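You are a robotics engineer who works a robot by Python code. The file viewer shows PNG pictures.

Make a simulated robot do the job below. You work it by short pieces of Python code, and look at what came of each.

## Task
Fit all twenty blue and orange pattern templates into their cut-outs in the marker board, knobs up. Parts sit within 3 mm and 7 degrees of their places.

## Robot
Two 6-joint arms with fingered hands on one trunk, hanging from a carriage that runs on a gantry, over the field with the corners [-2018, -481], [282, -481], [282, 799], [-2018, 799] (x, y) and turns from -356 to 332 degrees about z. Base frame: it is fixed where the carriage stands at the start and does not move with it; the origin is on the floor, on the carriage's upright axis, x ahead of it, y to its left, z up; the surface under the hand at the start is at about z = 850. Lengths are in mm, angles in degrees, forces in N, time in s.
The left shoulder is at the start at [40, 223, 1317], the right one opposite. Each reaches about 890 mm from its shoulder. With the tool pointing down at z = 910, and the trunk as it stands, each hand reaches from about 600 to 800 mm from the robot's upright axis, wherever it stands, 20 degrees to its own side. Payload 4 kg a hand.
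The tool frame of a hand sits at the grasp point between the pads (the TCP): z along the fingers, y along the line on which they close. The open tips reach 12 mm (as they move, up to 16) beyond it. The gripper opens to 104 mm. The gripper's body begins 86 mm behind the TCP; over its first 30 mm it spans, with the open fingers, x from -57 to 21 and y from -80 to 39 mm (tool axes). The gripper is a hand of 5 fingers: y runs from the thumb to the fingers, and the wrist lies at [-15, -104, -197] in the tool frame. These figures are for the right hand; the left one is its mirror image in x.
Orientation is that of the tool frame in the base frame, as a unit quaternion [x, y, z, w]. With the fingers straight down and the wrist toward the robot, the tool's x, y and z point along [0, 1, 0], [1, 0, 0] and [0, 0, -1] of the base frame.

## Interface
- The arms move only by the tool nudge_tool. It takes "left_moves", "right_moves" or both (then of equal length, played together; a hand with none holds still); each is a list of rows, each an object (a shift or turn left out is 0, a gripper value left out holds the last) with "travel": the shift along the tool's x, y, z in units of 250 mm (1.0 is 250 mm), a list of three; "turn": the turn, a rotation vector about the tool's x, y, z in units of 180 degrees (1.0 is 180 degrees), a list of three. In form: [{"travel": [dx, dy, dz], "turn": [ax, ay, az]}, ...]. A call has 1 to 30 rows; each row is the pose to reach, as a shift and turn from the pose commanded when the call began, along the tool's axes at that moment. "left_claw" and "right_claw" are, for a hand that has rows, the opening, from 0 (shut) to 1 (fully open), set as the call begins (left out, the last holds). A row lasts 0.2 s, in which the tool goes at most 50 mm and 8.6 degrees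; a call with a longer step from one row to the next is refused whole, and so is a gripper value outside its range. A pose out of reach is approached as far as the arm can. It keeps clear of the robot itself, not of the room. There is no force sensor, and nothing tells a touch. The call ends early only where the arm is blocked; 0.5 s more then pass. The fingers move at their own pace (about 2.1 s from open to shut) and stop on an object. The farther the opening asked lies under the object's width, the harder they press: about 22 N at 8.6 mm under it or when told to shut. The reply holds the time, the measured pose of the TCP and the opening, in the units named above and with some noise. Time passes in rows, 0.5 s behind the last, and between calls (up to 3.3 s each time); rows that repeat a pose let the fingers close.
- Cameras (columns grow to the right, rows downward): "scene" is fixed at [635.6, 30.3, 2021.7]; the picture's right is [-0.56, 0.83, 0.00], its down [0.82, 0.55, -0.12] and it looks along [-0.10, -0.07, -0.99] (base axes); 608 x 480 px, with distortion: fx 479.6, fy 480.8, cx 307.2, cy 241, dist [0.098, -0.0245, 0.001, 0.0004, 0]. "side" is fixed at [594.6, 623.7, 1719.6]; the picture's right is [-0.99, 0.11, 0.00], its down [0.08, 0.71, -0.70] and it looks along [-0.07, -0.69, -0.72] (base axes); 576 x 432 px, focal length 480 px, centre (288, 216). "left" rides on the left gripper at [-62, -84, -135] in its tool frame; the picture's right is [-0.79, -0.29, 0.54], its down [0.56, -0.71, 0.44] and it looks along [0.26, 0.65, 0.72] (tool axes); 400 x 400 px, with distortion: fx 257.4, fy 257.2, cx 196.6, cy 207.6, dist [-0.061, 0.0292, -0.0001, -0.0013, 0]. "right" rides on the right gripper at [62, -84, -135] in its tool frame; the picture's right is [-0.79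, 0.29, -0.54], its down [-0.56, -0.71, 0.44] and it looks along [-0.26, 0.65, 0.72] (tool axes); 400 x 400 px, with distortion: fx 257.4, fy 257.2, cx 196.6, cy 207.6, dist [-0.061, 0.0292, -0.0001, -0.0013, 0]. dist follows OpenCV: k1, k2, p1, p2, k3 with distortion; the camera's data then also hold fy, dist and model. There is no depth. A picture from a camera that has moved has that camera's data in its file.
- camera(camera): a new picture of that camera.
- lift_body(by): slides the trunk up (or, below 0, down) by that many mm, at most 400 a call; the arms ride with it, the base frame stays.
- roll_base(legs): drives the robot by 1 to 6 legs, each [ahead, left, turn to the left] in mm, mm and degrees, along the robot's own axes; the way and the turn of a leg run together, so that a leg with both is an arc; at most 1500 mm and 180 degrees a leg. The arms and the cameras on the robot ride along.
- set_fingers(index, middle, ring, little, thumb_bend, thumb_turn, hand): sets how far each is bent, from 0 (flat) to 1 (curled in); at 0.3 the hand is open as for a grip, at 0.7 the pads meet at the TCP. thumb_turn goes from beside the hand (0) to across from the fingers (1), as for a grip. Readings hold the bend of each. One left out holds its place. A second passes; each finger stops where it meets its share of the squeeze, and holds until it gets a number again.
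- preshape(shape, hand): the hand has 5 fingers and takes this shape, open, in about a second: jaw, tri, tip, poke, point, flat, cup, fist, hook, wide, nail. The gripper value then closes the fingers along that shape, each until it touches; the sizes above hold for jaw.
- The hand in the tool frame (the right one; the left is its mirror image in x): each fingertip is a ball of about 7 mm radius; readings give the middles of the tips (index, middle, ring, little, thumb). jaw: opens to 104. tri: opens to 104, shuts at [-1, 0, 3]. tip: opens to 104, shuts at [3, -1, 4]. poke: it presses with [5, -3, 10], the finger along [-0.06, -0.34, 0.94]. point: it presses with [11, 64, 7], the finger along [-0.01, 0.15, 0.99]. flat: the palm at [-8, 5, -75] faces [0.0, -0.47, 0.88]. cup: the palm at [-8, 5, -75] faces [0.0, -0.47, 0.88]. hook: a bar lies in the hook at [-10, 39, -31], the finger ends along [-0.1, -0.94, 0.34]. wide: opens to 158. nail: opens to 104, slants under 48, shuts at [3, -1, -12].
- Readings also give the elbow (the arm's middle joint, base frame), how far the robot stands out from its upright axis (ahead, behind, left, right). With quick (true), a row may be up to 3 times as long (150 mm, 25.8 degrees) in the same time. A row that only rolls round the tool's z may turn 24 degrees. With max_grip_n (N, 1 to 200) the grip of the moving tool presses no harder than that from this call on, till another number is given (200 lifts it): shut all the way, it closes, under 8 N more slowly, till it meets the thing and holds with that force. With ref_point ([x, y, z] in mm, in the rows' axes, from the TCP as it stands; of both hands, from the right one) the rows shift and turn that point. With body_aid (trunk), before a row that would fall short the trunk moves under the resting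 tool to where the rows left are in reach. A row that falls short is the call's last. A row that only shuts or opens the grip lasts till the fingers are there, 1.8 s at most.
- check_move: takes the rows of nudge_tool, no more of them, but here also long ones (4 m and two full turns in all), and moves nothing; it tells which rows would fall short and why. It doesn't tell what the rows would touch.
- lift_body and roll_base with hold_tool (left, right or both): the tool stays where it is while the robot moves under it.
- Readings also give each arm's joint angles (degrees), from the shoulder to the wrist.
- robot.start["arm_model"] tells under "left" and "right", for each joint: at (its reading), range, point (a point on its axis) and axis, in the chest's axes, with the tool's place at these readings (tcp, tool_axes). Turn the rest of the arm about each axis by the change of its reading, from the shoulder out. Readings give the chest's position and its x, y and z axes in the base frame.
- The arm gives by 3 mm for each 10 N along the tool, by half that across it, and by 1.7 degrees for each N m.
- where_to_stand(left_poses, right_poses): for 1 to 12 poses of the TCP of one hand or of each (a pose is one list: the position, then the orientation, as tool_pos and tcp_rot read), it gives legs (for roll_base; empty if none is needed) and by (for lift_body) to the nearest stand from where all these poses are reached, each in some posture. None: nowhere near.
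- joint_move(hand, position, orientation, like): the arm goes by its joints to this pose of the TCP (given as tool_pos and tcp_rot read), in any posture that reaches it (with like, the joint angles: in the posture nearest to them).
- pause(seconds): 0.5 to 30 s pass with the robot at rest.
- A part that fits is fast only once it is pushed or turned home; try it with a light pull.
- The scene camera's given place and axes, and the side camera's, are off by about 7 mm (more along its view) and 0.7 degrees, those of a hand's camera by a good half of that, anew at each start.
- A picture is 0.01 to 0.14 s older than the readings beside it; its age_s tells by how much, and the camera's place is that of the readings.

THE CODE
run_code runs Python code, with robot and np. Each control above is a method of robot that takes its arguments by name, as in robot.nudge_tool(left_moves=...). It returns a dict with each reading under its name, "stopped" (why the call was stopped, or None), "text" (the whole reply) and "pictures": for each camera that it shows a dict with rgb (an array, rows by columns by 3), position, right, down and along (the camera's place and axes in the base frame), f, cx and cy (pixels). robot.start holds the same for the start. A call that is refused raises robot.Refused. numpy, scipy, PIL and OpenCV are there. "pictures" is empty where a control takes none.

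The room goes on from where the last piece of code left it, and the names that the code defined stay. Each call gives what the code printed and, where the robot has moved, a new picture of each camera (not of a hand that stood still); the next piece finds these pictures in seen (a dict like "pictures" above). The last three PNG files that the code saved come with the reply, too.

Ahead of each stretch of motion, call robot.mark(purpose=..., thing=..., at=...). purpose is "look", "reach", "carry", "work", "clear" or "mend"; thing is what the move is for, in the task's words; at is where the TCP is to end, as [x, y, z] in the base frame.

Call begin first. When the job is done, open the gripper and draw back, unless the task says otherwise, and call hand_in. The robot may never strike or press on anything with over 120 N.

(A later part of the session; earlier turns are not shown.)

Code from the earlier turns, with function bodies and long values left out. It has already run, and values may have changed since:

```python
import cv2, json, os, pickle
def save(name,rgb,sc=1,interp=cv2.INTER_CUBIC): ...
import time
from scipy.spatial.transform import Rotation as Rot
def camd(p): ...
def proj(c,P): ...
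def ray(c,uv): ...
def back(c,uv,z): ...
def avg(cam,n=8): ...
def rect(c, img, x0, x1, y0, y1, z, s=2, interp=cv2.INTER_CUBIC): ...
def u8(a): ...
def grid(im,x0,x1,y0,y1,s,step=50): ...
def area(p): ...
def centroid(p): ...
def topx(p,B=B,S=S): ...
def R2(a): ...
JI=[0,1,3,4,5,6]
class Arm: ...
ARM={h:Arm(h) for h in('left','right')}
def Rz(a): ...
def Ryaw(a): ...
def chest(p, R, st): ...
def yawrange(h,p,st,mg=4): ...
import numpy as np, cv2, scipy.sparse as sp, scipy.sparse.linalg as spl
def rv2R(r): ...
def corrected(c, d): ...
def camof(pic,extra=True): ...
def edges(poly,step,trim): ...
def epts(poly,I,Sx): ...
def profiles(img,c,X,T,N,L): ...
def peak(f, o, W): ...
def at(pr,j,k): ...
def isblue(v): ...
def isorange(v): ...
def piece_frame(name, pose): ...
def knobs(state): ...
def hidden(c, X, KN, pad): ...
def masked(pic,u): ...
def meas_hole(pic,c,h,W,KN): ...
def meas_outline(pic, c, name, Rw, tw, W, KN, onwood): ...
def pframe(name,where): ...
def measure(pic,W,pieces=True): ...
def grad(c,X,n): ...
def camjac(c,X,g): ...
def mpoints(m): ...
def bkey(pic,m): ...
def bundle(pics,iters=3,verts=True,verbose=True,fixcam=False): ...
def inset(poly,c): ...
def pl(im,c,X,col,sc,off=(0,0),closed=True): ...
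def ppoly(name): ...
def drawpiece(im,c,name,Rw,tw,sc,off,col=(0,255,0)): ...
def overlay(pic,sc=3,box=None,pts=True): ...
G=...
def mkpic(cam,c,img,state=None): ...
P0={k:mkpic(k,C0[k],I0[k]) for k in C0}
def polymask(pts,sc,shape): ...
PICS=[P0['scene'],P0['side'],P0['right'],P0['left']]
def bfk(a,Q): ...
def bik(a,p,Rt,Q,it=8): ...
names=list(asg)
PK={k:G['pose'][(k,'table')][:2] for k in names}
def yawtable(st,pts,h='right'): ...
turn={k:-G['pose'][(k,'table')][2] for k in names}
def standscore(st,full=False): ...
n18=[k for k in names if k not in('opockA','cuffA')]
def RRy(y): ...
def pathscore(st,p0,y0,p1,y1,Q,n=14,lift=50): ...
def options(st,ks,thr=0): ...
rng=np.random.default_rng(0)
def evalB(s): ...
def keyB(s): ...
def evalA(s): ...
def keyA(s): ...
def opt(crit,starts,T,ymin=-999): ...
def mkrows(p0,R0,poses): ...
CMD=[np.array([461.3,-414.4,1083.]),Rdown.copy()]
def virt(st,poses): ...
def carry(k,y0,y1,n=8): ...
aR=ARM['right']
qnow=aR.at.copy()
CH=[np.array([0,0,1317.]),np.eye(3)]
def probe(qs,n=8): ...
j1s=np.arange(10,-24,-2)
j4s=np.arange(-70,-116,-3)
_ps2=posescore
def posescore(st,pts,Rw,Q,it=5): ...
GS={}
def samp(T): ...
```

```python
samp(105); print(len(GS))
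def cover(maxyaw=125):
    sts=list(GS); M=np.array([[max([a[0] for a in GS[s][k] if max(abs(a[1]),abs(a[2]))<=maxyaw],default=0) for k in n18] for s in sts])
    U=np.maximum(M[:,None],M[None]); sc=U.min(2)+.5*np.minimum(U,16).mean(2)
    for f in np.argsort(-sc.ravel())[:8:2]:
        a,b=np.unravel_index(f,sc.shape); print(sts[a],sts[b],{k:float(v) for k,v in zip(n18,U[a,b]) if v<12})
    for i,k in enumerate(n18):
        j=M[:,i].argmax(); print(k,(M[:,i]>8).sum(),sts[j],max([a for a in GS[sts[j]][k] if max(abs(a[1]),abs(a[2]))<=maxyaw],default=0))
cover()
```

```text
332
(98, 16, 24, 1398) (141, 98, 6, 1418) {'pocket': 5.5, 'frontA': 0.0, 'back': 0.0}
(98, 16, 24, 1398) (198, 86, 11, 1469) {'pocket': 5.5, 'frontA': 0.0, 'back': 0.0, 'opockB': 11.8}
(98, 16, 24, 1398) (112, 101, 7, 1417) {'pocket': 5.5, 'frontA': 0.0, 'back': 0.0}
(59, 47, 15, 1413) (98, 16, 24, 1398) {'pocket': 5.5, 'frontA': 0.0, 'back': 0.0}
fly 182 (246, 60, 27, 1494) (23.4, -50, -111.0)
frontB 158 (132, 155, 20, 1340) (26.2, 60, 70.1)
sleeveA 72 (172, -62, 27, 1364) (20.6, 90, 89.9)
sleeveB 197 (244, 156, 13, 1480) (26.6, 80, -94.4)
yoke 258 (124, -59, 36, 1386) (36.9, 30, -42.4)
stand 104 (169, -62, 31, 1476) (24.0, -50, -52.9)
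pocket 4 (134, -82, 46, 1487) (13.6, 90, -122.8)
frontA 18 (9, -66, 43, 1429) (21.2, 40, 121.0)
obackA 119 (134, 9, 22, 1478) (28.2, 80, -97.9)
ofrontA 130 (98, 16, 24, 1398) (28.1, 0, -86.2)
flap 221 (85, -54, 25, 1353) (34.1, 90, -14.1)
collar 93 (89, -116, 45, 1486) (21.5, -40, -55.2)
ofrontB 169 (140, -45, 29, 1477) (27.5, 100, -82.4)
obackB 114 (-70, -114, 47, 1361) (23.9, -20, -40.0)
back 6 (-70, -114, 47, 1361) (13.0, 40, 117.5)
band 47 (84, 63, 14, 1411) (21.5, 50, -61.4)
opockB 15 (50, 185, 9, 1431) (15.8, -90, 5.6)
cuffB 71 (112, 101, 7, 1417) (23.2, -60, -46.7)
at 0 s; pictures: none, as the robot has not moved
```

```python
opt(['frontA','back','opockB','pocket'],[(9,-66,43,1429),(15,-49,40,1450),(60,-50,42,1450),(90,-60,45,1470),(50,0,36,1420)],40,-70)
opt([k for k in n18 if k not in('frontA','back','opockB','pocket')],[(98,16,24,1398),(110,40,19,1405),(130,20,24,1410),(120,60,15,1410)],65)
```

```text
88 ['frontA', 'back', 'opockB', 'pocket']
(88, -61, 44, 1478) [(23.7, 80, 161.0), (4.0, 90, 167.5), (4.3, 70, 165.6), (4.0, 100, -112.8)]
(92, -47, 42, 1471) [(24.4, 80, 161.0), (1.6, 90, 167.5), (2.4, 70, 165.6), (3.8, 100, -112.8)]
(91, -50, 45, 1483) [(21.3, 80, 161.0), (7.8, 90, 167.5), (0.3, 70, 165.6), (0.8, 110, -102.8)]
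109 ['fly', 'frontB', 'sleeveA', 'sleeveB', 'yoke', 'stand', 'obackA', 'ofrontA', 'flap', 'collar', 'ofrontB', 'obackB', 'band', 'cuffB']
(103, 24, 18, 1421) [(17.6, 0, -61.0), (8.3, 70, 80.1), (8.8, 30, 29.9), (14.5, 80, -94.4), (23.6, 40, -32.4), (11.8, -30, -32.9), (25.1, 80, -97.9), (26.7, 40, -46.2), (26.9, 90, -14.1), (15.5, -10, -25.2), (19.9, 100, -82.4), (11.1, 70, 50.0), (9.3, 50, -61.4), (9.2, -90, -76.7)]
(141, 53, 16, 1426) [(18.2, -30, -91.0), (9.9, 90, 100.1), (5.0, 30, 29.9), (17.4, 90, -84.4), (26.6, 50, -22.4), (12.7, -30, -32.9), (27.6, 80, -97.9), (26.6, 30, -56.2), (29.6, 90, -14.1), (16.6, -20, -35.2), (22.1, 90, -92.4), (12.7, 70, 50.0), (6.5, 40, -71.4), (5.3, -100, -86.7)]
(135, 58, 15, 1421) [(18.2, -30, -91.0), (10.6, 90, 100.1), (4.8, 30, 29.9), (15.8, 90, -84.4), (25.7, 50, -22.4), (10.9, -30, -32.9), (26.5, 80, -97.9), (26.1, 40, -46.2), (28.9, 90, -14.1), (15.3, -20, -35.2), (21.9, 90, -92.4), (10.6, 60, 40.0), (10.3, 40, -71.4), (5.1, -100, -86.7)]
at 0 s; pictures: none, as the robot has not moved
```

```python
LOG=[]
def show(r,keys=('t','stopped','right_tool_pos','right_tcp_rot','right_opening','right_joint angles','robot x, y, heading','chest position')):
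    LOG.append({k:v for k,v in r.items() if k!='pictures'})
    print({k:r.get(k) for k in keys})
def snap(cam='right',n=4,r=None):
    ims=[];
    for i in range(n):
        p=robot.camera(camera=cam)['pictures'][cam]; ims.append(p['rgb'].astype(np.float32))
    pic=mkpic(cam,camd(p),np.mean(ims,0)); pic['read']=LOG[-1] if LOG else None; pic['spread']=[float(np.abs(i-ims[-1]).mean()) for i in ims]
    return pic
robot.mark(purpose='reach',thing='blue FRONT template',at=[float(PK['frontA'][0]),float(PK['frontA'][1]),868.])
r=robot.lift_body(by=128,hold_tool='right'); show(r); print(r['text'])
pA=snap()
r=robot.roll_base(legs=[[-4,-42,40]]); show(r); print(r['text'])
pB=snap(); pS=snap('scene',6); pD=snap('side',6)
print(pA['c']['position'],pB['c']['position'])
```

```text
{'t': 2.4, 'stopped': None, 'right_tool_pos': [461.8, -414.6, 1082.5], 'right_tcp_rot': [0.707, 0.707, 0.0, 0.0], 'right_opening': 103.5, 'right_joint angles': [-4.6, 43.9, 0.0, 120.4, 32.9, -72.6, 21.6], 'robot x, y, heading': [0.8, -1.7, -0.2], 'chest position': [-0.4, -1.1, 1445.0]}
t: 2.4
left_tool_pos: [592.5, 423.6, 1210.9]
left_tcp_rot: [0.707, 0.707, 0.0, -0.001]
left_opening: 103.9
left_shape: jaw
left_bend: [0.3, 0.3, 0.3, 0.3, 0.3, 0.98]
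left_fingertips: [[-11.1, 58.2, 4.0], [10.2, 59.2, 4.2], [31.0, 59.0, -0.4], [55.0, 54.9, -17.5], [0.3, -59.4, 1.4]]
left_joint angles: [35.2, 28.1, 0.0, 98.8, 28.3, -96.0, 4.2]
left_elbow: [237.4, 385.0, 1214.2]
right_tool_pos: [461.8, -414.6, 1082.5]
right_tcp_rot: [0.707, 0.707, 0.0, 0.0]
right_opening: 103.5
right_shape: jaw
right_bend: [0.3, 0.3, 0.3, 0.3, 0.3, 0.98]
right_fingertips: [[10.9, 58.1, 2.8], [-10.4, 58.7, 3.4], [-31.6, 58.2, -0.2], [-55.2, 54.6, -17.7], [-0.9, -59.1, 1.6]]
right_joint angles: [-4.6, 43.9, 0.0, 120.4, 32.9, -72.6, 21.6]
right_elbow: [49.6, -460.2, 1192.9]
trunk travel left (down, up): [-618.0, 182.0]
robot x, y, heading: [0.8, -1.7, -0.2]
stands out: [668.0, 94.0, 487.0, 540.0]
chest position: [-0.4, -1.1, 1445.0]
chest axes: [[1.0, 0.0, 0.0], [0.0, 1.0, 0.0], [0.0, 0.0, 1.0]]
{'t': 4.9, 'stopped': None, 'right_tool_pos': [630.0, -67.9, 1082.4], 'right_tcp_rot': [0.428, 0.904, 0.0, -0.001], 'right_opening': 103.5, 'right_joint angles': [-4.5, 44.0, 0.0, 120.5, 33.0, -72.7, 21.7], 'robot x, y, heading': [12.8, -39.6, 39.2], 'chest position': [9.3, -39.4, 1443.6]}
t: 4.9
left_tool_pos: [198.0, 662.9, 1211.0]
left_tcp_rot: [0.428, 0.904, 0.0, 0.0]
left_opening: 103.9
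left_shape: jaw
left_bend: [0.3, 0.3, 0.3, 0.3, 0.3, 0.98]
left_fingertips: [[-11.1, 58.2, 4.0], [10.2, 59.2, 4.2], [31.0, 59.0, -0.4], [55.0, 54.9, -17.5], [0.3, -59.4, 1.4]]
left_joint angles: [35.3, 28.1, 0.0, 98.8, 28.3, -96.0, 4.2]
left_elbow: [-50.2, 412.5, 1213.2]
right_tool_pos: [630.0, -67.9, 1082.4]
right_tcp_rot: [0.428, 0.904, 0.0, -0.001]
right_opening: 103.5
right_shape: jaw
right_bend: [0.3, 0.3, 0.3, 0.3, 0.3, 0.98]
right_fingertips: [[10.9, 58.1, 2.8], [-10.4, 58.7, 3.4], [-31.6, 58.2, -0.2], [-55.2, 54.6, -17.7], [-0.9, -59.1, 1.6]]
right_joint angles: [-4.5, 44.0, 0.0, 120.5, 33.0, -72.7, 21.7]
right_elbow: [343.2, -364.6, 1194.4]
trunk travel left (down, up): [-617.0, 183.0]
robot x, y, heading: [12.8, -39.6, 39.2]
stands out: [668.0, 94.0, 487.0, 541.0]
chest position: [9.3, -39.4, 1443.6]
chest axes: [[0.7731, 0.6343, 0.0001], [-0.6343, 0.7731, 0.0001], [0.0, -0.0001, 1.0]]
[ 378.2 -352.9 1217.9] [ 527.4  -73.9 1218.7]
at 5 s; pictures: scene, right, left, side
```

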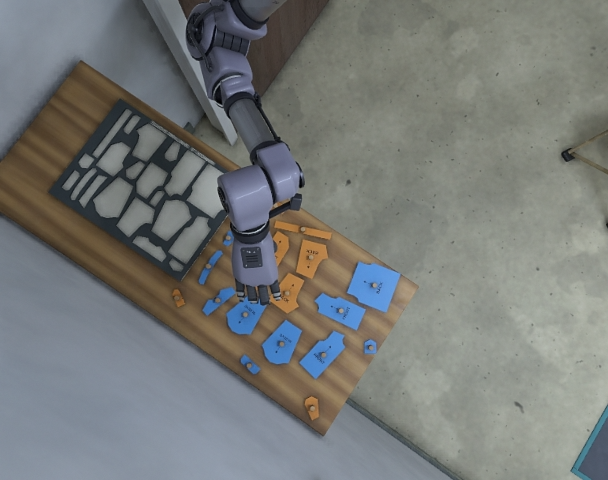

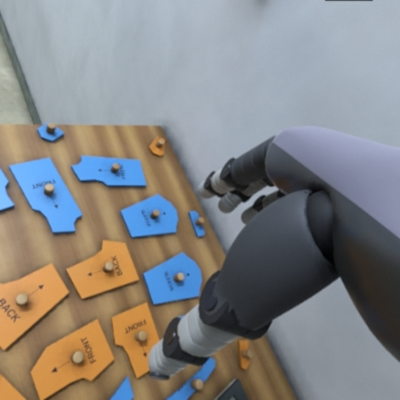

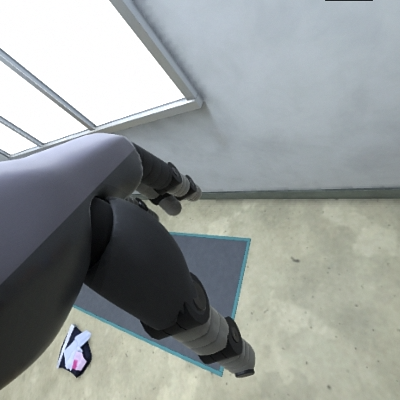

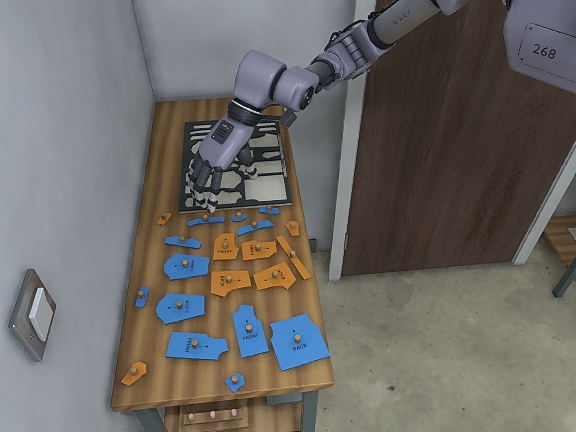

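```python
jawmask=polymask([(575,560),(680,460),(830,370),(1200,370),(1200,1200),(760,1200),(900,830),(740,1020),(620,1090),(500,1150),(430,1140),(430,1040),(520,930),(580,900),(585,830),(650,795),(680,720),(700,670),(640,655),(635,615),(580,605)],3,(400,400))
HS=np.array([1.]*3+[.0015]*3)
for p in(pA,pB): p['mask']=jawmask; p['sig']=HS
P0['right']['sig']=HS; P0['left']['sig']=HS
pS['mask']=polymask([(186,150),(215,165),(215,240),(228,308),(290,308),(310,200),(300,140),(240,60)],1,(480,608)); 
pD['mask']=polymask([(185,215),(185,150),(230,95),(310,90),(290,135),(262,150),(262,185),(222,215)],1,(432,576))
PICS+=[pA,pB,pS,pD]
for W in(4,3,2,1.5):
    for p in PICS: measure(p,W)
    bundle(PICS,3,verts=W<3,verbose=W<2)
for p in PICS: print(p['cam'],p['d'][:3].round(2),np.degrees(p['d'][3:]).round(2))
save('c.png',overlay(pB,4.5,(0,110,280,400)))
save('a.png',u8(pB['img'][110:400,0:280]),4.5)
```

```text
{'zt': '851.35+-1.66', 'hf': '3.84+-0.16', 'hd': '2.99+-0.10', 'th': '3.18+-0.13', 'cl': '-0.64+-0.05'}
scene [-3.77  0.79 -1.82] [ 0.06  0.18 -0.05] +- [1.2 1.3 1.8]
side [ 2.38  1.51 -2.33] [-0.11  0.36  0.23] +- [0.9 1.3 1.6]
right [-4.52  1.6  -0.96] [-0.78  0.03  0.43] +- [1.  0.9 1.3]
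left [-1.67  2.57 -2.25] [ 0.04 -0.05  0.19] +- [2.  1.9 1.9]
('scene', 'hole') 1327 mad 0.11 bias [0.09 0.09]
('scene', 'o') 399 mad 0.21 bias [-0.24  0.27]
('scene', 'b') 778 mad 0.16 bias [-0.16  0.33]
('side', 'hole') 773 mad 0.19 bias [-0.01  0.03]
('side', 'o') 598 mad 0.20 bias [-0.16  0.07]
('side', 'b') 962 mad 0.17 bias [-0.12  0.09]
('right', 'hole') 1533 mad 0.20 bias [-0.01 -0.06]
('right', 'b') 653 mad 0.25 bias [0.02 0.14]
('right', 'o') 355 mad 0.32 bias [-0.18  0.16]
('left', 'o') 21 mad 0.31 bias [-0.03  0.  ]
('left', 'b') 4 mad 0.27 bias [ 0.   -0.01]
scene [-0.  0.  0.] [-0.  0. -0.]
side [-0.  0. -0.] [-0. -0. -0.]
right [ 0.13  1.59 -1.77] [-0.09 -0.09  0.04]
left [-0.27  0.41 -0.36] [ 0.   -0.    0.02]
right [ 2.09  1.4  -1.12] [-0.11 -0.01  0.09]
right [-2.94 -2.73  2.74] [ 0.13  0.1  -0.09]
scene [ 0. -0. -0.] [ 0. -0.  0.]
side [ 0. -0. -0.] [0. 0. 0.]
at 5 s; pictures: c.png, a.png
```

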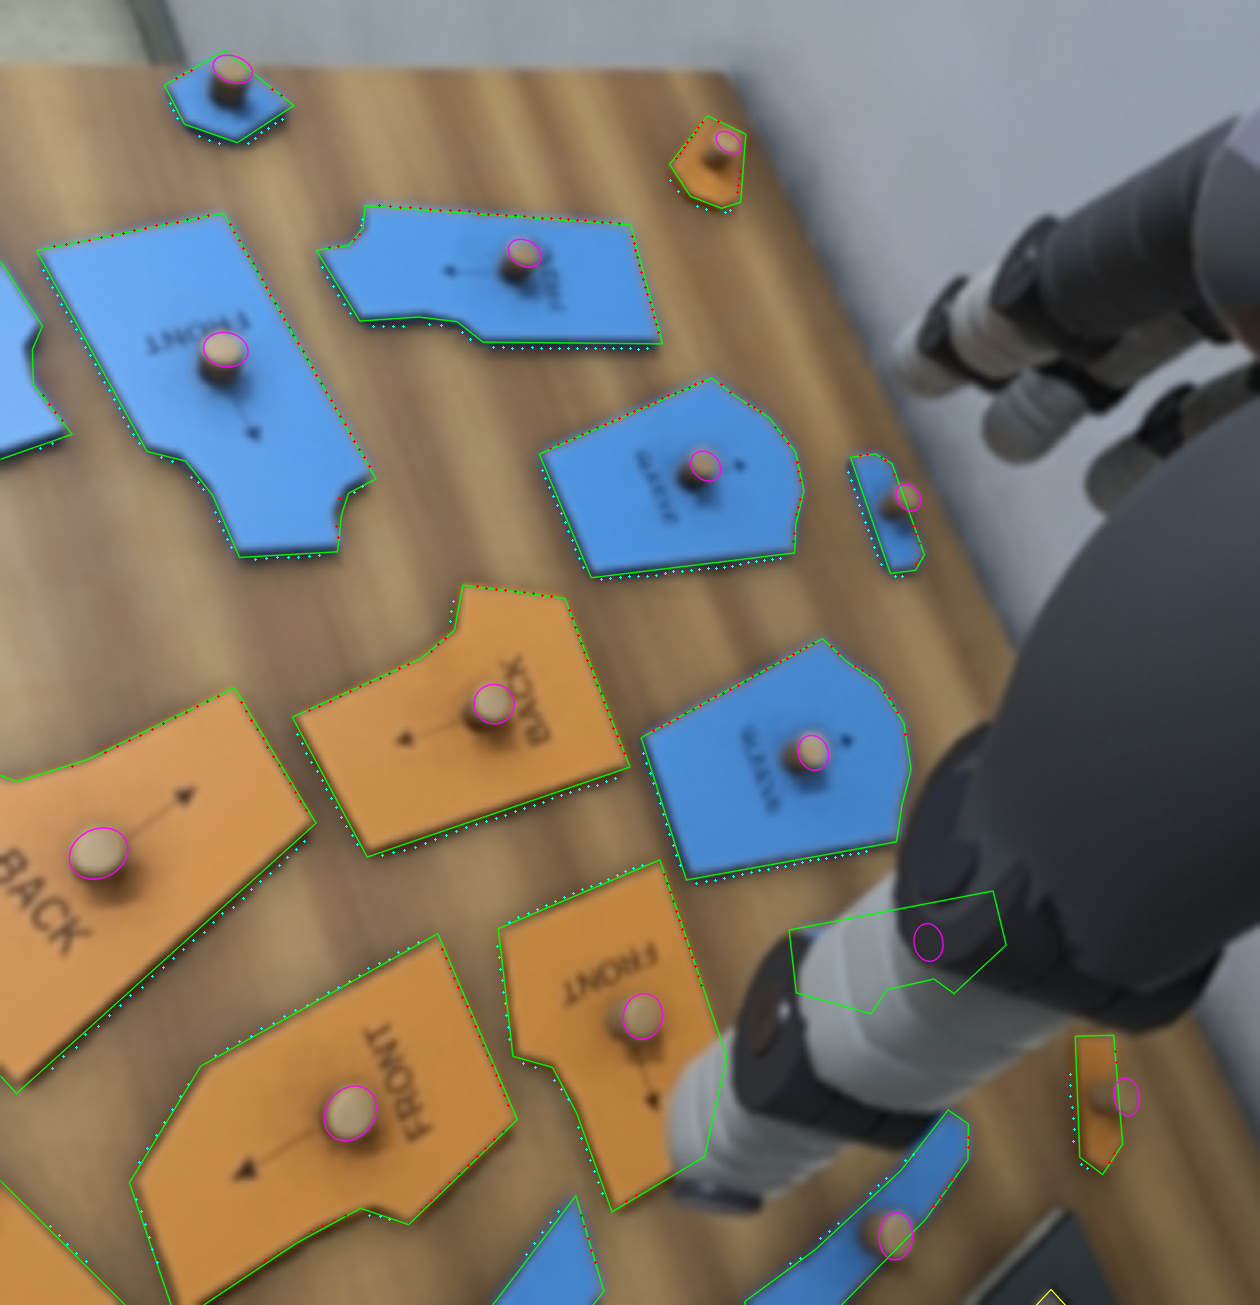

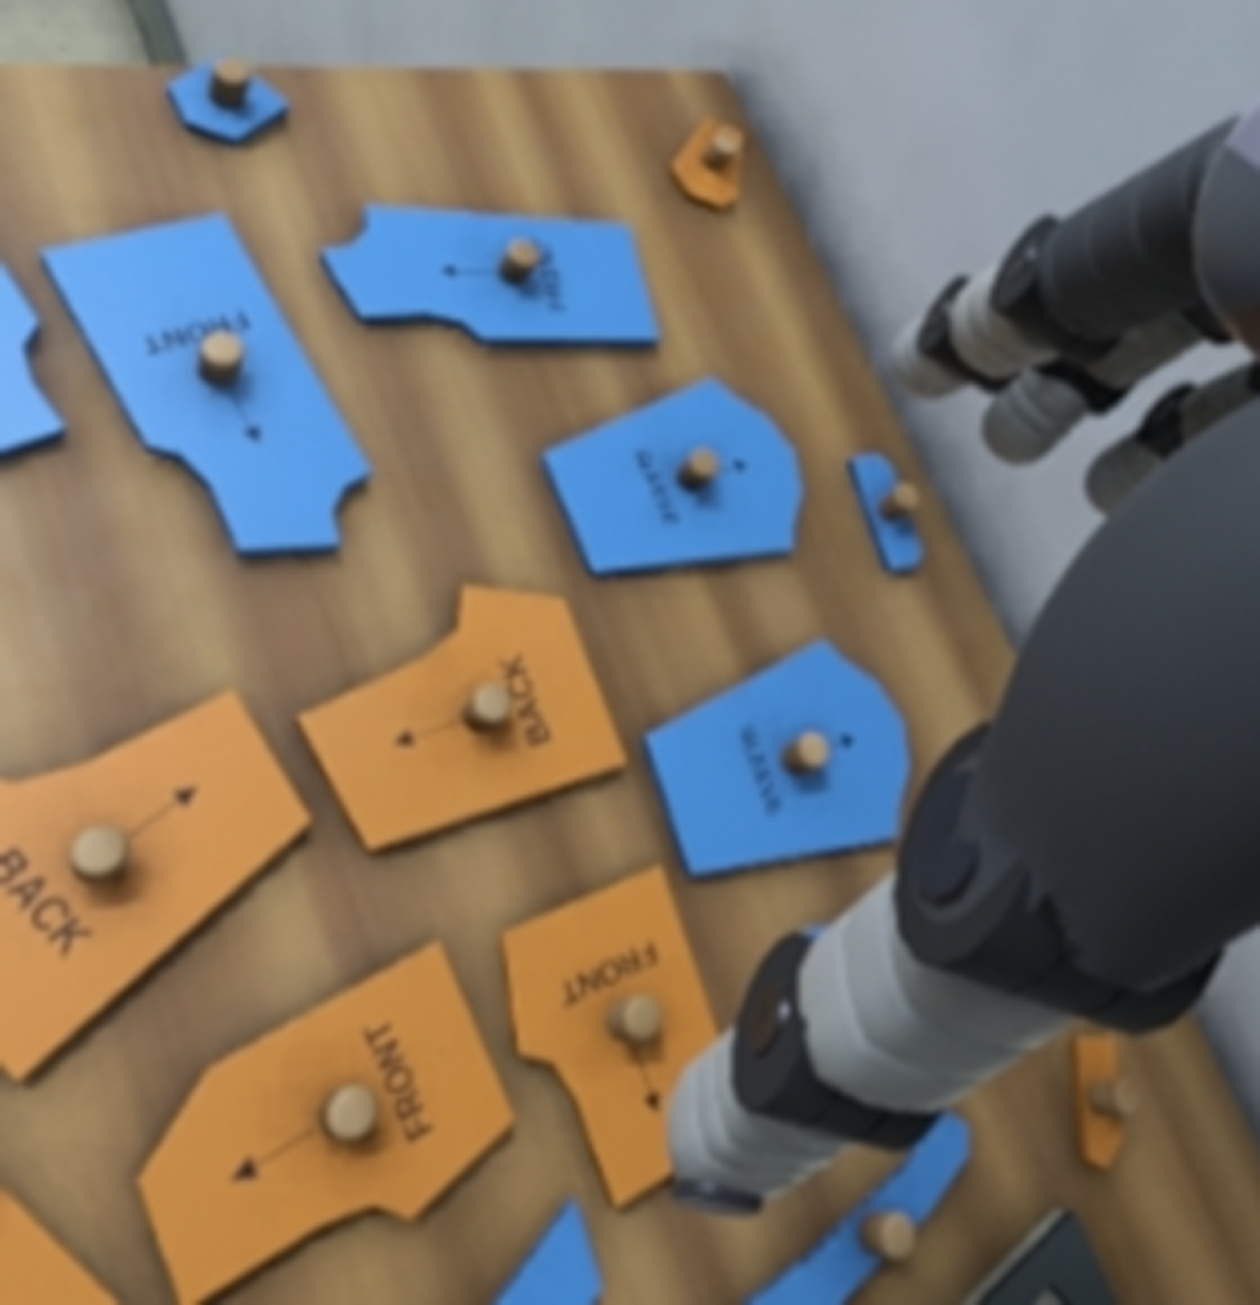

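```python
ST=(10,-39.5,39.3,1444.5)
def refresh():
    for k in names:
        PK[k]=G['pose'][(k,'table')][:2].copy()
        t=-G['pose'][(k,'table')][2]; turn[k]=t-180 if k=='band' else t
refresh()
o=options(ST,n18,4)
for k in n18: print(k,[a[:3] for a in o[k]])
def jq(r): return np.array(r['right_joint angles'])[JI]
def track(st,poses,q):
    out=[];Q=np.array([q],float)
    for p,R in poses:
        sc,Q=posescore(st,np.array([p]),np.array([R]),Q,6); out.append((sc[0],Q[0].copy()))
    return np.array([a for a,b in out]),np.array([b for a,b in out])
p0=np.array([630.,-67.9,1082.5])
for y1 in(30,40,50,70):
    ps=[(p0+(np.r_[PK['frontA'],900]-p0)*s,Ryaw(39.3+(y1-39.3)*s)) for s in np.linspace(0,1,8)]
    sc,Q=track(ST,ps,jq(LOG[-1])); print(y1,sc.round(0),Q[-1].round(0))
```

```text
fly [(4.2, -30, -90.1), (7.1, -20, -80.1), (8.8, -10, -70.1), (9.6, 0, -60.1), (9.5, 10, -50.1), (7.5, 20, -40.1)]
frontB [(5.0, 20, 30.1), (6.5, 30, 40.1), (6.7, 40, 50.1), (5.2, 50, 60.1)]
sleeveA [(4.1, -10, -10.1)]
sleeveB [(6.6, 50, -124.6), (10.5, 60, -114.6), (7.2, 70, -104.6)]
yoke [(7.0, 0, -72.4), (11.3, 10, -62.4), (14.3, 20, -52.4), (16.4, 30, -42.4), (17.8, 40, -32.4), (14.9, 50, -22.4), (9.8, 60, -12.4)]
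stand []
pocket []
frontA [(6.1, 10, 90.9), (9.3, 20, 100.9), (13.5, 30, 110.9), (16.5, 40, 120.9), (15.6, 50, 130.9), (15.2, 60, 140.9), (15.4, 70, 150.9), (15.1, 80, 160.9)]
obackA [(5.0, 40, -138.1), (8.3, 50, -128.1), (11.2, 60, -118.1), (13.2, 70, -108.1), (10.2, 80, -98.1)]
ofrontA [(4.8, -30, -116.5), (11.9, -20, -106.5), (16.0, -10, -96.5), (18.9, 0, -86.5), (20.8, 10, -76.5), (16.8, 20, -66.5), (10.8, 30, -56.5), (6.1, 40, -46.5)]
flap [(6.2, 30, -75.5), (11.0, 40, -65.5), (14.4, 50, -55.5), (16.9, 60, -45.5), (18.8, 70, -35.5), (20.2, 80, -25.5), (21.0, 90, -15.5), (21.6, 100, -5.5), (20.5, 110, 4.5), (17.6, 120, 14.5), (14.5, 130, 24.5), (11.3, 140, 34.5), (7.7, 150, 44.5)]
collar [(6.4, -30, -45.4), (7.3, -20, -35.4), (7.2, -10, -25.4), (4.8, 0, -15.4)]
ofrontB [(6.8, 40, -142.7), (11.8, 50, -132.7), (14.5, 60, -122.7), (18.1, 70, -112.7), (22.5, 80, -102.7), (20.2, 90, -92.7), (16.0, 100, -82.7), (11.2, 110, -72.7), (5.9, 120, -62.7)]
obackB [(5.0, -70, -90.0), (5.0, -30, -50.0), (7.2, -20, -40.0), (10.4, -10, -30.0), (14.6, 0, -20.0), (13.6, 10, -10.0), (8.0, 20, -0.0), (4.1, 30, 10.0), (4.3, 50, 30.0)]
back [(6.6, 70, 147.4), (11.6, 80, 157.4), (11.0, 90, 167.4)]
band [(10.9, -10, -121.4), (15.8, 0, -111.4), (8.8, 10, -101.4)]
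opockB [(10.4, 70, 165.1)]
cuffB []
30 [24. 28. 32. 38. 32. 26. 19. 14.] [ 13.  -3.  78. -10. -54.  12.]
40 [24. 28. 32. 38. 34. 29. 24. 18.] [ 13.  -0.  79.   0. -55.  -1.]
50 [24. 28. 32. 38. 36. 32. 28. 24.] [ 14.   2.  80.  10. -57. -13.]
70 [24. 28. 33. 38. 40. 36. 32. 29.] [ 17.   7.  77.  27. -63. -36.]
at 5 s; pictures: none, as the robot has not moved
```

```python
def yaw_of(R): return float(np.degrees(np.arctan2(R[1,1],R[0,1])))
def rdpose(r): return np.array(r['right_tool_pos'],float),Rot.from_quat(r['right_tcp_rot']).as_matrix()
def mkrows(p0,R0,poses):
    rows=[]; last=np.zeros(3)
    for p,R in poses:
        v=Rot.from_matrix(R0.T@R).as_rotvec(degrees=True); n=np.linalg.norm(v)
        if n>90:
            w=v*(n-360)/n
            if np.linalg.norm(w-last)<np.linalg.norm(v-last): v=w
        last=v; rows.append(dict(travel=[float(a) for a in R0.T@(np.asarray(p)-p0)/250],turn=[float(a) for a in v/180]))
    return rows
def resample(dense,vmax=42,wmax=8,vend=(14,10)):
    # rows along a dense path, easing in and out
    P=np.array([p for p,R in dense]); RR=Rot.from_matrix(np.array([R for p,R in dense]))
    ds=np.linalg.norm(np.diff(P,axis=0),axis=1); da=np.degrees((RR[:-1].inv()*RR[1:]).magnitude())
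    L=np.r_[0,np.cumsum(np.maximum(ds,da*vmax/wmax))]; mid=(L[1:]+L[:-1])/2
    v=np.minimum(vmax,np.minimum(np.sqrt(vend[0]**2+2*16*mid),np.sqrt(vend[1]**2+2*12*(L[-1]-mid))))
    T=np.r_[0,np.cumsum(np.diff(L)/v)]; n=max(1,int(np.ceil(T[-1])))
    return [dense[min(len(dense)-1,int(np.searchsorted(T,T[-1]*(i+1)/n-1e-9)))] for i in range(n)]
def line(p0,R0,p1,R1,n=200):
    w=Rot.from_matrix(R1@R0.T).as_rotvec()
    return [(p0+(p1-p0)*s,rv2R(w*s)@R0) for s in np.linspace(0,1,n)]
def run(poses,claw=None,check=True,**kw):
    global CMD
    if check:
        r=robot.check_move(right_moves=mkrows(*CMD,poses[:30]))
        if r.get('right hand would fall short'): raise RuntimeError(r['text'])
    for i in range(0,len(poses),30):
        ps=poses[i:i+30]; a=dict(kw)
        if claw is not None and i==0: a['right_claw']=float(claw)
        r=robot.nudge_tool(right_moves=mkrows(*CMD,ps),**a); LOG.append({k:v for k,v in r.items() if k!='pictures'})
        CMD=[np.array(ps[-1][0],float),np.array(ps[-1][1])]; LOG[-1]['cmd']=[CMD[0].copy(),CMD[1].copy()]
        p,R=rdpose(r); e=Rot.from_matrix(R@CMD[1].T).as_rotvec(degrees=True)
        print('t',r['t'],'rows',len(ps),'tcp',p,'yaw %.1f'%yaw_of(R),'err',(p-CMD[0]).round(1),e.round(2),'open',r['right_opening'],'stopped',r['stopped'])
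        if r['stopped']: print(r['text']); raise RuntimeError('stopped')
    return r
r=robot.preshape(shape='tri',hand='right'); show(r); print(r['right_fingertips'],r['right_bend'])
pp=np.mean([rdpose(x)[0] for x in LOG[-2:]],0); CMD=[pp,Ryaw(np.mean([yaw_of(rdpose(x)[1]) for x in LOG[-2:]]))]
r=run(resample(line(*CMD,np.r_[PK['frontA'],900],Ryaw(40))),claw=.30)
print(r['right_fingertips'],r['right_bend'],r['right_joint angles'],r['chest position'])
p1=snap(n=6)
save('a.png',overlay(p1,3,pts=False))
```

```text
{'t': 5.8, 'stopped': None, 'right_tool_pos': [630.1, -67.9, 1082.5], 'right_tcp_rot': [0.428, 0.904, 0.0, -0.001], 'right_opening': 103.9, 'right_joint angles': [-4.6, 44.0, 0.0, 120.5, 33.0, -72.7, 21.7], 'robot x, y, heading': [12.8, -39.6, 39.2], 'chest position': [9.3, -39.5, 1443.6]}
[[10.9, 58.1, 2.8], [-10.4, 58.7, 3.4], [-26.0, -7.3, -51.7], [-42.1, -9.8, -56.8], [-0.9, -59.1, 1.6]] [0.3, 0.3, 0.93, 0.93, 0.3, 0.98]
t 7.9 rows 8 tcp [613.7 110.  900.1] yaw 39.9 err [ 0.3 -0.1  0.1] [-0.06  0.41 -0.05] open 31.1 stopped None
[[8.0, 22.2, 4.1], [-10.1, 23.0, 4.3], [-25.4, -7.6, -55.6], [-42.1, -9.9, -61.4], [-0.5, -23.7, 3.7]] [0.58, 0.58, 0.95, 0.96, 0.58, 1.0] [13.1, -0.3, 0.0, 79.3, 0.2, -55.8, -0.6] [9.3, -39.5, 1443.6]
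at 8 s; pictures: scene, right, side, a.png
```

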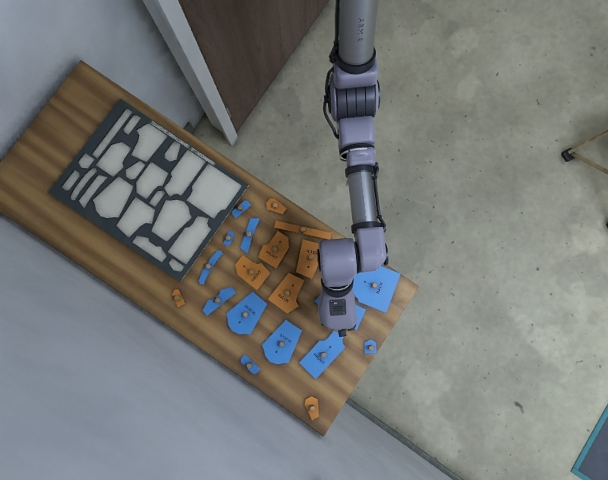

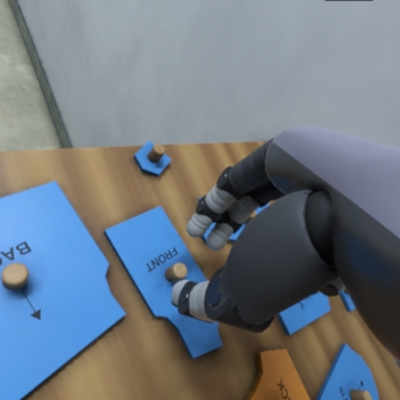

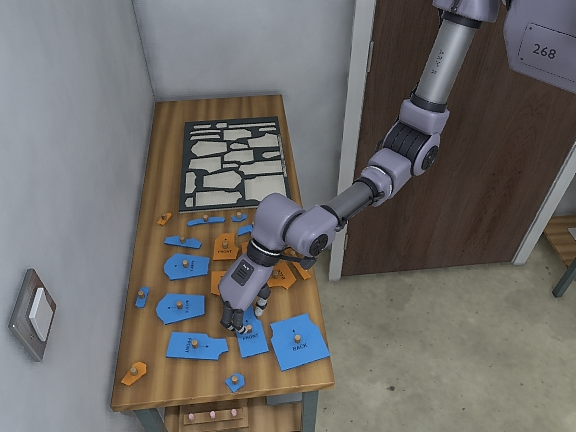

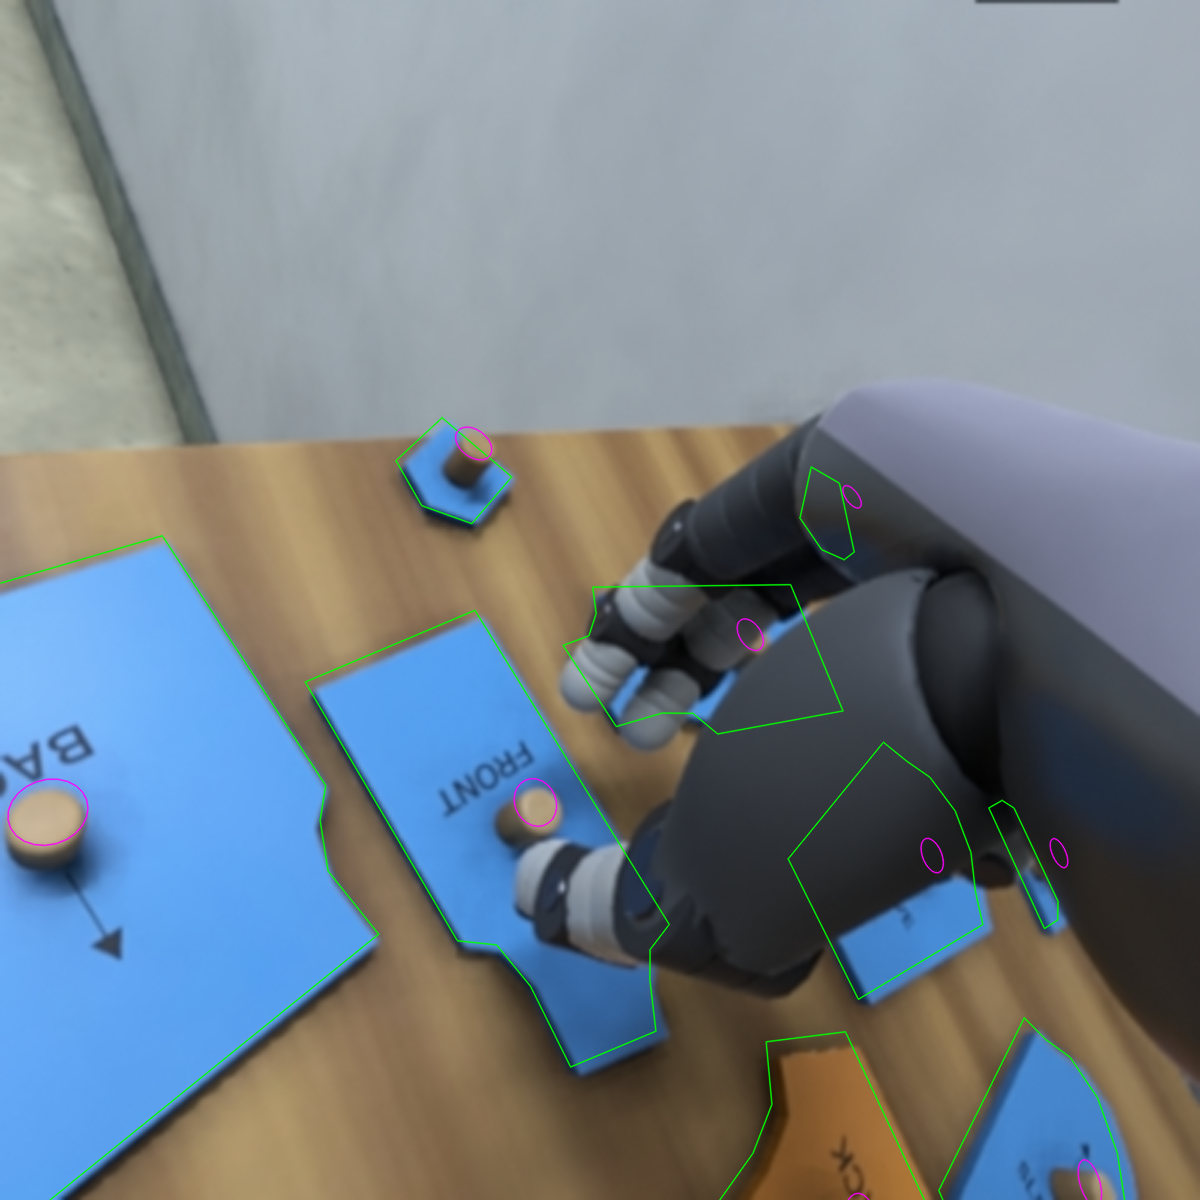

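```python
trimask=polymask([(550,690),(590,590),(670,490),(830,370),(1200,370),(1200,1200),(1130,1060),(1030,900),(950,895),(830,975),(780,1010),(640,980),(530,950),(503,890),(530,828),(620,830),(665,790),(680,750),(640,760),(600,725),(565,715)],3,(400,400))
p1['mask']=trimask; p1['sig']=HS; pS2=snap('scene',6)
pS2['mask']=polymask([(315,200),(315,335),(350,345),(392,270),(390,150)],1,(480,608))
PICS+=[p1,pS2]
for W in(5,4,3,2,1.5):
    for p in PICS: measure(p,W if p is p1 else min(W,2))
    bundle(PICS,3,verts=W<3,verbose=W<2)
for p in PICS: print(p['cam'],p['d'][:3].round(2),np.degrees(p['d'][3:]).round(2))
c=camof(p1)
for nm,pic in(('frontA',p1),('obackB',pB)):
  c=camof(pic); m=[m for m in pic['ms'] if m['name']==nm][0]
  for f in(False,True):
    for e in np.unique(m['I'][m['far']==f]):
        s=(m['far']==f)&(m['I']==e)
        if s.sum()<8: continue
        o=np.arange(-6,6.1,1.); q=(m['u'][s][:,None]+m['n'][s][:,None]*o[None,:,None]).astype(np.float32)
        pr=cv2.remap(pic['img'],q[...,0],q[...,1],cv2.INTER_CUBIC).mean(0); print(nm,'facing' if f else 'away',e); print(pr.T.round(0).astype(int))
m=[m for m in p1['ms'] if m['name']=='frontA'][0]
im=overlay(p1,7,(90,190,260,370)); c=camof(p1); tp,tR=rdpose(LOG[-1])
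for t in np.array(LOG[-1]['right_fingertips'])[[0,1,4]]:
    X=tp+tR@t; u=(proj(c,X)-[90,190]+.5)*7; cv2.circle(im,(int(u[0]),int(u[1])),int(7*7*257/np.linalg.norm(X-c['position'])),(255,0,0),1)
save('a.png',im)
```

```text
{'zt': '851.68+-1.66', 'hf': '3.72+-0.14', 'hd': '3.34+-0.09', 'th': '3.31+-0.10', 'cl': '-0.38+-0.05'}
scene [-4.42  0.82 -1.95] [ 0.07  0.2  -0.05] +- [1.1 1.2 1.8]
side [ 2.8   0.25 -3.08] [-0.15  0.34  0.24] +- [0.9 1.3 1.5]
right [-4.52  2.07 -0.59] [-0.62 -0.03  0.47] +- [1.  0.9 1.3]
left [-1.47  2.15 -2.04] [ 0.05 -0.04  0.18] +- [2.  1.9 1.9]
('scene', 'hole') 2052 mad 0.10 bias [0.09 0.08]
('scene', 'o') 644 mad 0.17 bias [-0.21  0.44]
('scene', 'b') 1109 mad 0.14 bias [-0.15  0.45]
('side', 'hole') 777 mad 0.18 bias [-0.    0.06]
('side', 'o') 599 mad 0.17 bias [-0.12  0.11]
('side', 'b') 965 mad 0.16 bias [-0.08  0.14]
('right', 'hole') 1523 mad 0.21 bias [ 0.02 -0.05]
('right', 'b') 977 mad 0.21 bias [-0.06  0.2 ]
('right', 'o') 382 mad 0.33 bias [-0.15  0.19]
('left', 'o') 21 mad 0.29 bias [-0.03  0.  ]
('left', 'b') 4 mad 0.28 bias [ 0.   -0.01]
scene [-0.  0.  0.] [-0.  0.  0.]
side [0. 0. 0.] [-0.  0. -0.]
right [ 0.13  1.46 -1.83] [-0.19 -0.    0.01]
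left [-0.24  0.34 -0.33] [ 0.   -0.    0.02]
right [ 2.07  1.24 -1.19] [-0.21  0.08  0.07]
right [-2.36 -2.15  2.21] [ 0.07  0.15 -0.08]
scene [ 0. -0. -0.] [0. 0. 0.]
side [-0. -0. -0.] [ 0. -0.  0.]
right [-0.57 -0.23  0.72] [ 0.27 -0.23  0.04]
scene [-0. -0.  0.] [ 0. -0. -0.]
frontA away 0
[[ 88  88  88  89  95 106 114 119 129 137 141 143 146]
 [161 162 162 162 161 153 134 114 111 115 117 119 122]
 [241 241 241 240 234 211 165 116  94  90  91  92  93]]
frontA away 5
[[ 48  47  47  48  50  49  40  34  41  49  53  55  59]
 [ 89  88  87  87  86  76  54  35  34  39  42  43  47]
 [139 138 136 135 130 112  76  41  29  29  29  30  33]]
frontA away 9
[[ 72  72  71  72  76  87 101 112 122 129 133 136 140]
 [136 136 135 134 132 127 116 105 104 108 111 114 118]
 [209 208 207 205 198 178 141 101  82  79  80  82  85]]
frontA facing 1
[[ 85  86  90  82  50  34  60  92 105 110 116 120 124]
 [157 158 158 140  90  53  62  83  91  94  99 102 105]
 [236 236 232 204 137  79  69  75  75  76  78  81  84]]
frontA facing 4
[[ 53  54  56  48  30  26  37  49  57  63  67  72  78]
 [101 102 101  86  58  42  42  44  47  51  54  58  63]
 [159 159 156 133  92  64  51  43  38  38  40  43  46]]
obackB away 5
[[209 209 209 209 208 194 157 124 114 114 113 111 108]
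 [149 149 149 149 150 143 117  95  92  94  94  91  87]
 [ 87  86  86  87  89  89  75  66  71  75  76  73  68]]
obackB away 6
[[212 212 212 213 212 202 168 137 130 134 138 142 144]
 [153 153 153 154 155 151 128 107 108 113 117 120 121]
 [ 93  94  94  95  99  99  87  78  84  90  94  95  96]]
obackB facing 4
[[205 205 200 166 105  67  73  99 120 128 132 135 137]
 [146 147 146 121  73  46  56  80  98 105 108 110 112]
 [ 83  84  88  74  40  24  39  60  75  79  81  83  84]]
at 8 s; pictures: a.png
```

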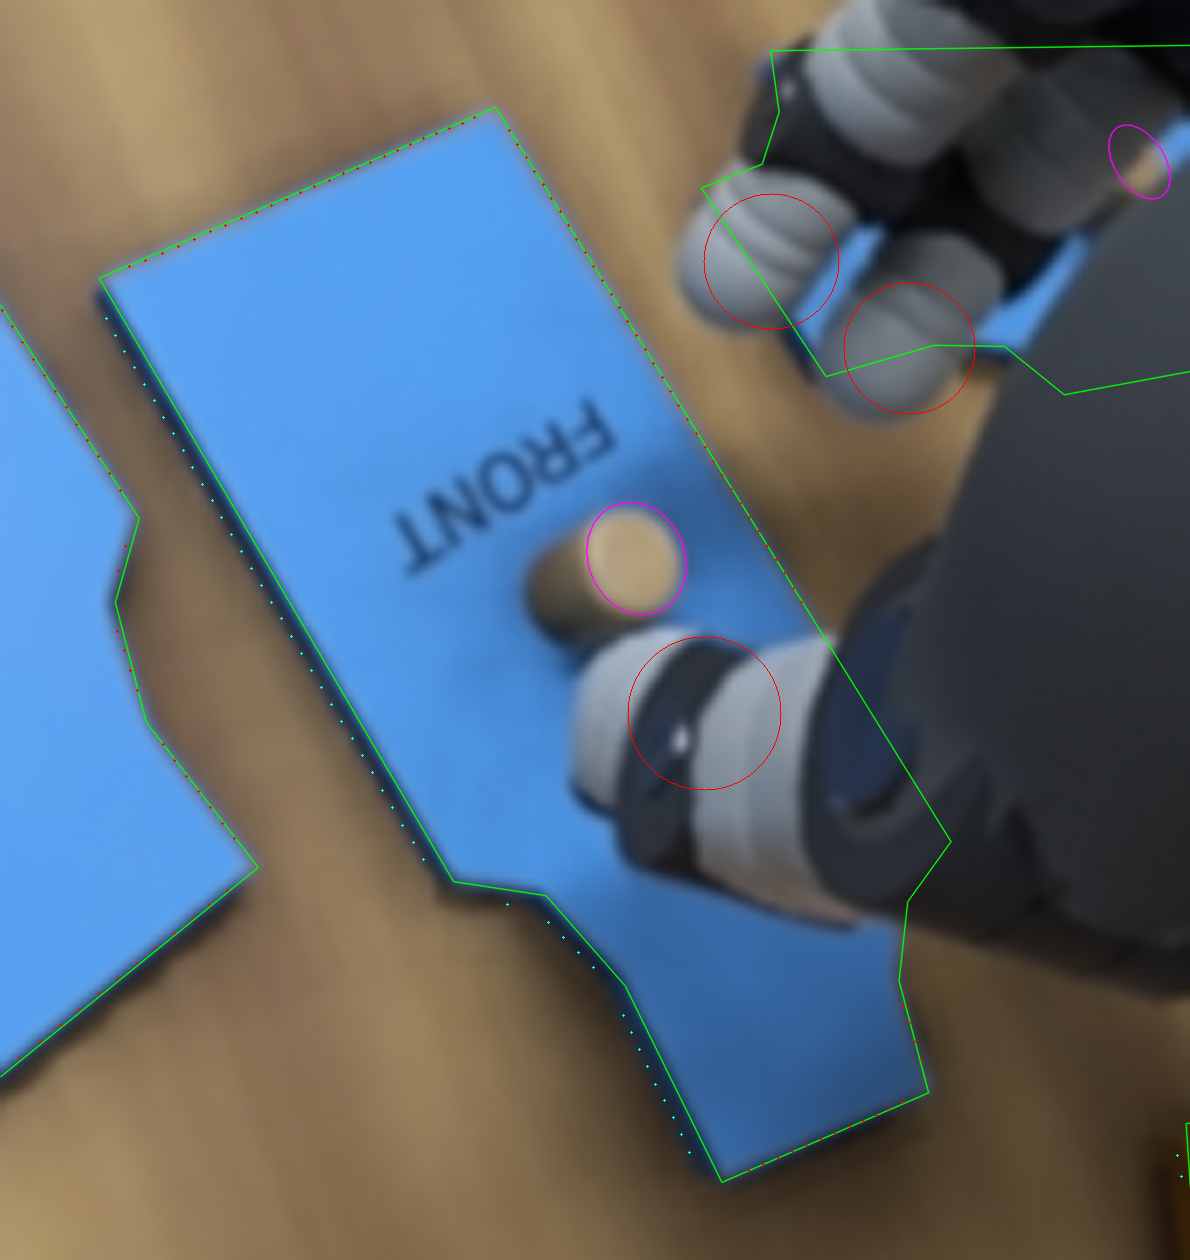

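```python
P0['right']['read']={k:v for k,v in robot.start.items() if k!='pictures'}
for p in PICS:
    if p['cam']=='right':
        tp,tR=rdpose(p['read']); c=p['c']; print((tR.T@(c['position']-tp)).round(2),(c['R']@tR).round(4).ravel())
save('a.png',u8(np.mean([P0['right']['img'],pA['img']],0)[160:240,180:280]),10)
save('b.png',u8(p1['img'][190:270,170:270]),10)
```

```text
[  59.8  -81.6 -136.3] [-0.7882  0.289  -0.5434 -0.559  -0.7056  0.4356 -0.2575  0.647   0.7177]
[  61.7  -83.6 -135.4] [-0.7882  0.2907 -0.5424 -0.5597 -0.7051  0.4354 -0.2559  0.6468  0.7185]
[  60.63  -83.28 -136.12] [-0.7875  0.2888 -0.5445 -0.5597 -0.7051  0.4354 -0.2582  0.6476  0.7169]
[  61.31  -83.1  -136.26] [-0.7884  0.2882 -0.5434 -0.5584 -0.7057  0.436  -0.2579  0.6472  0.7174]
at 8 s; pictures: a.png, b.png
```

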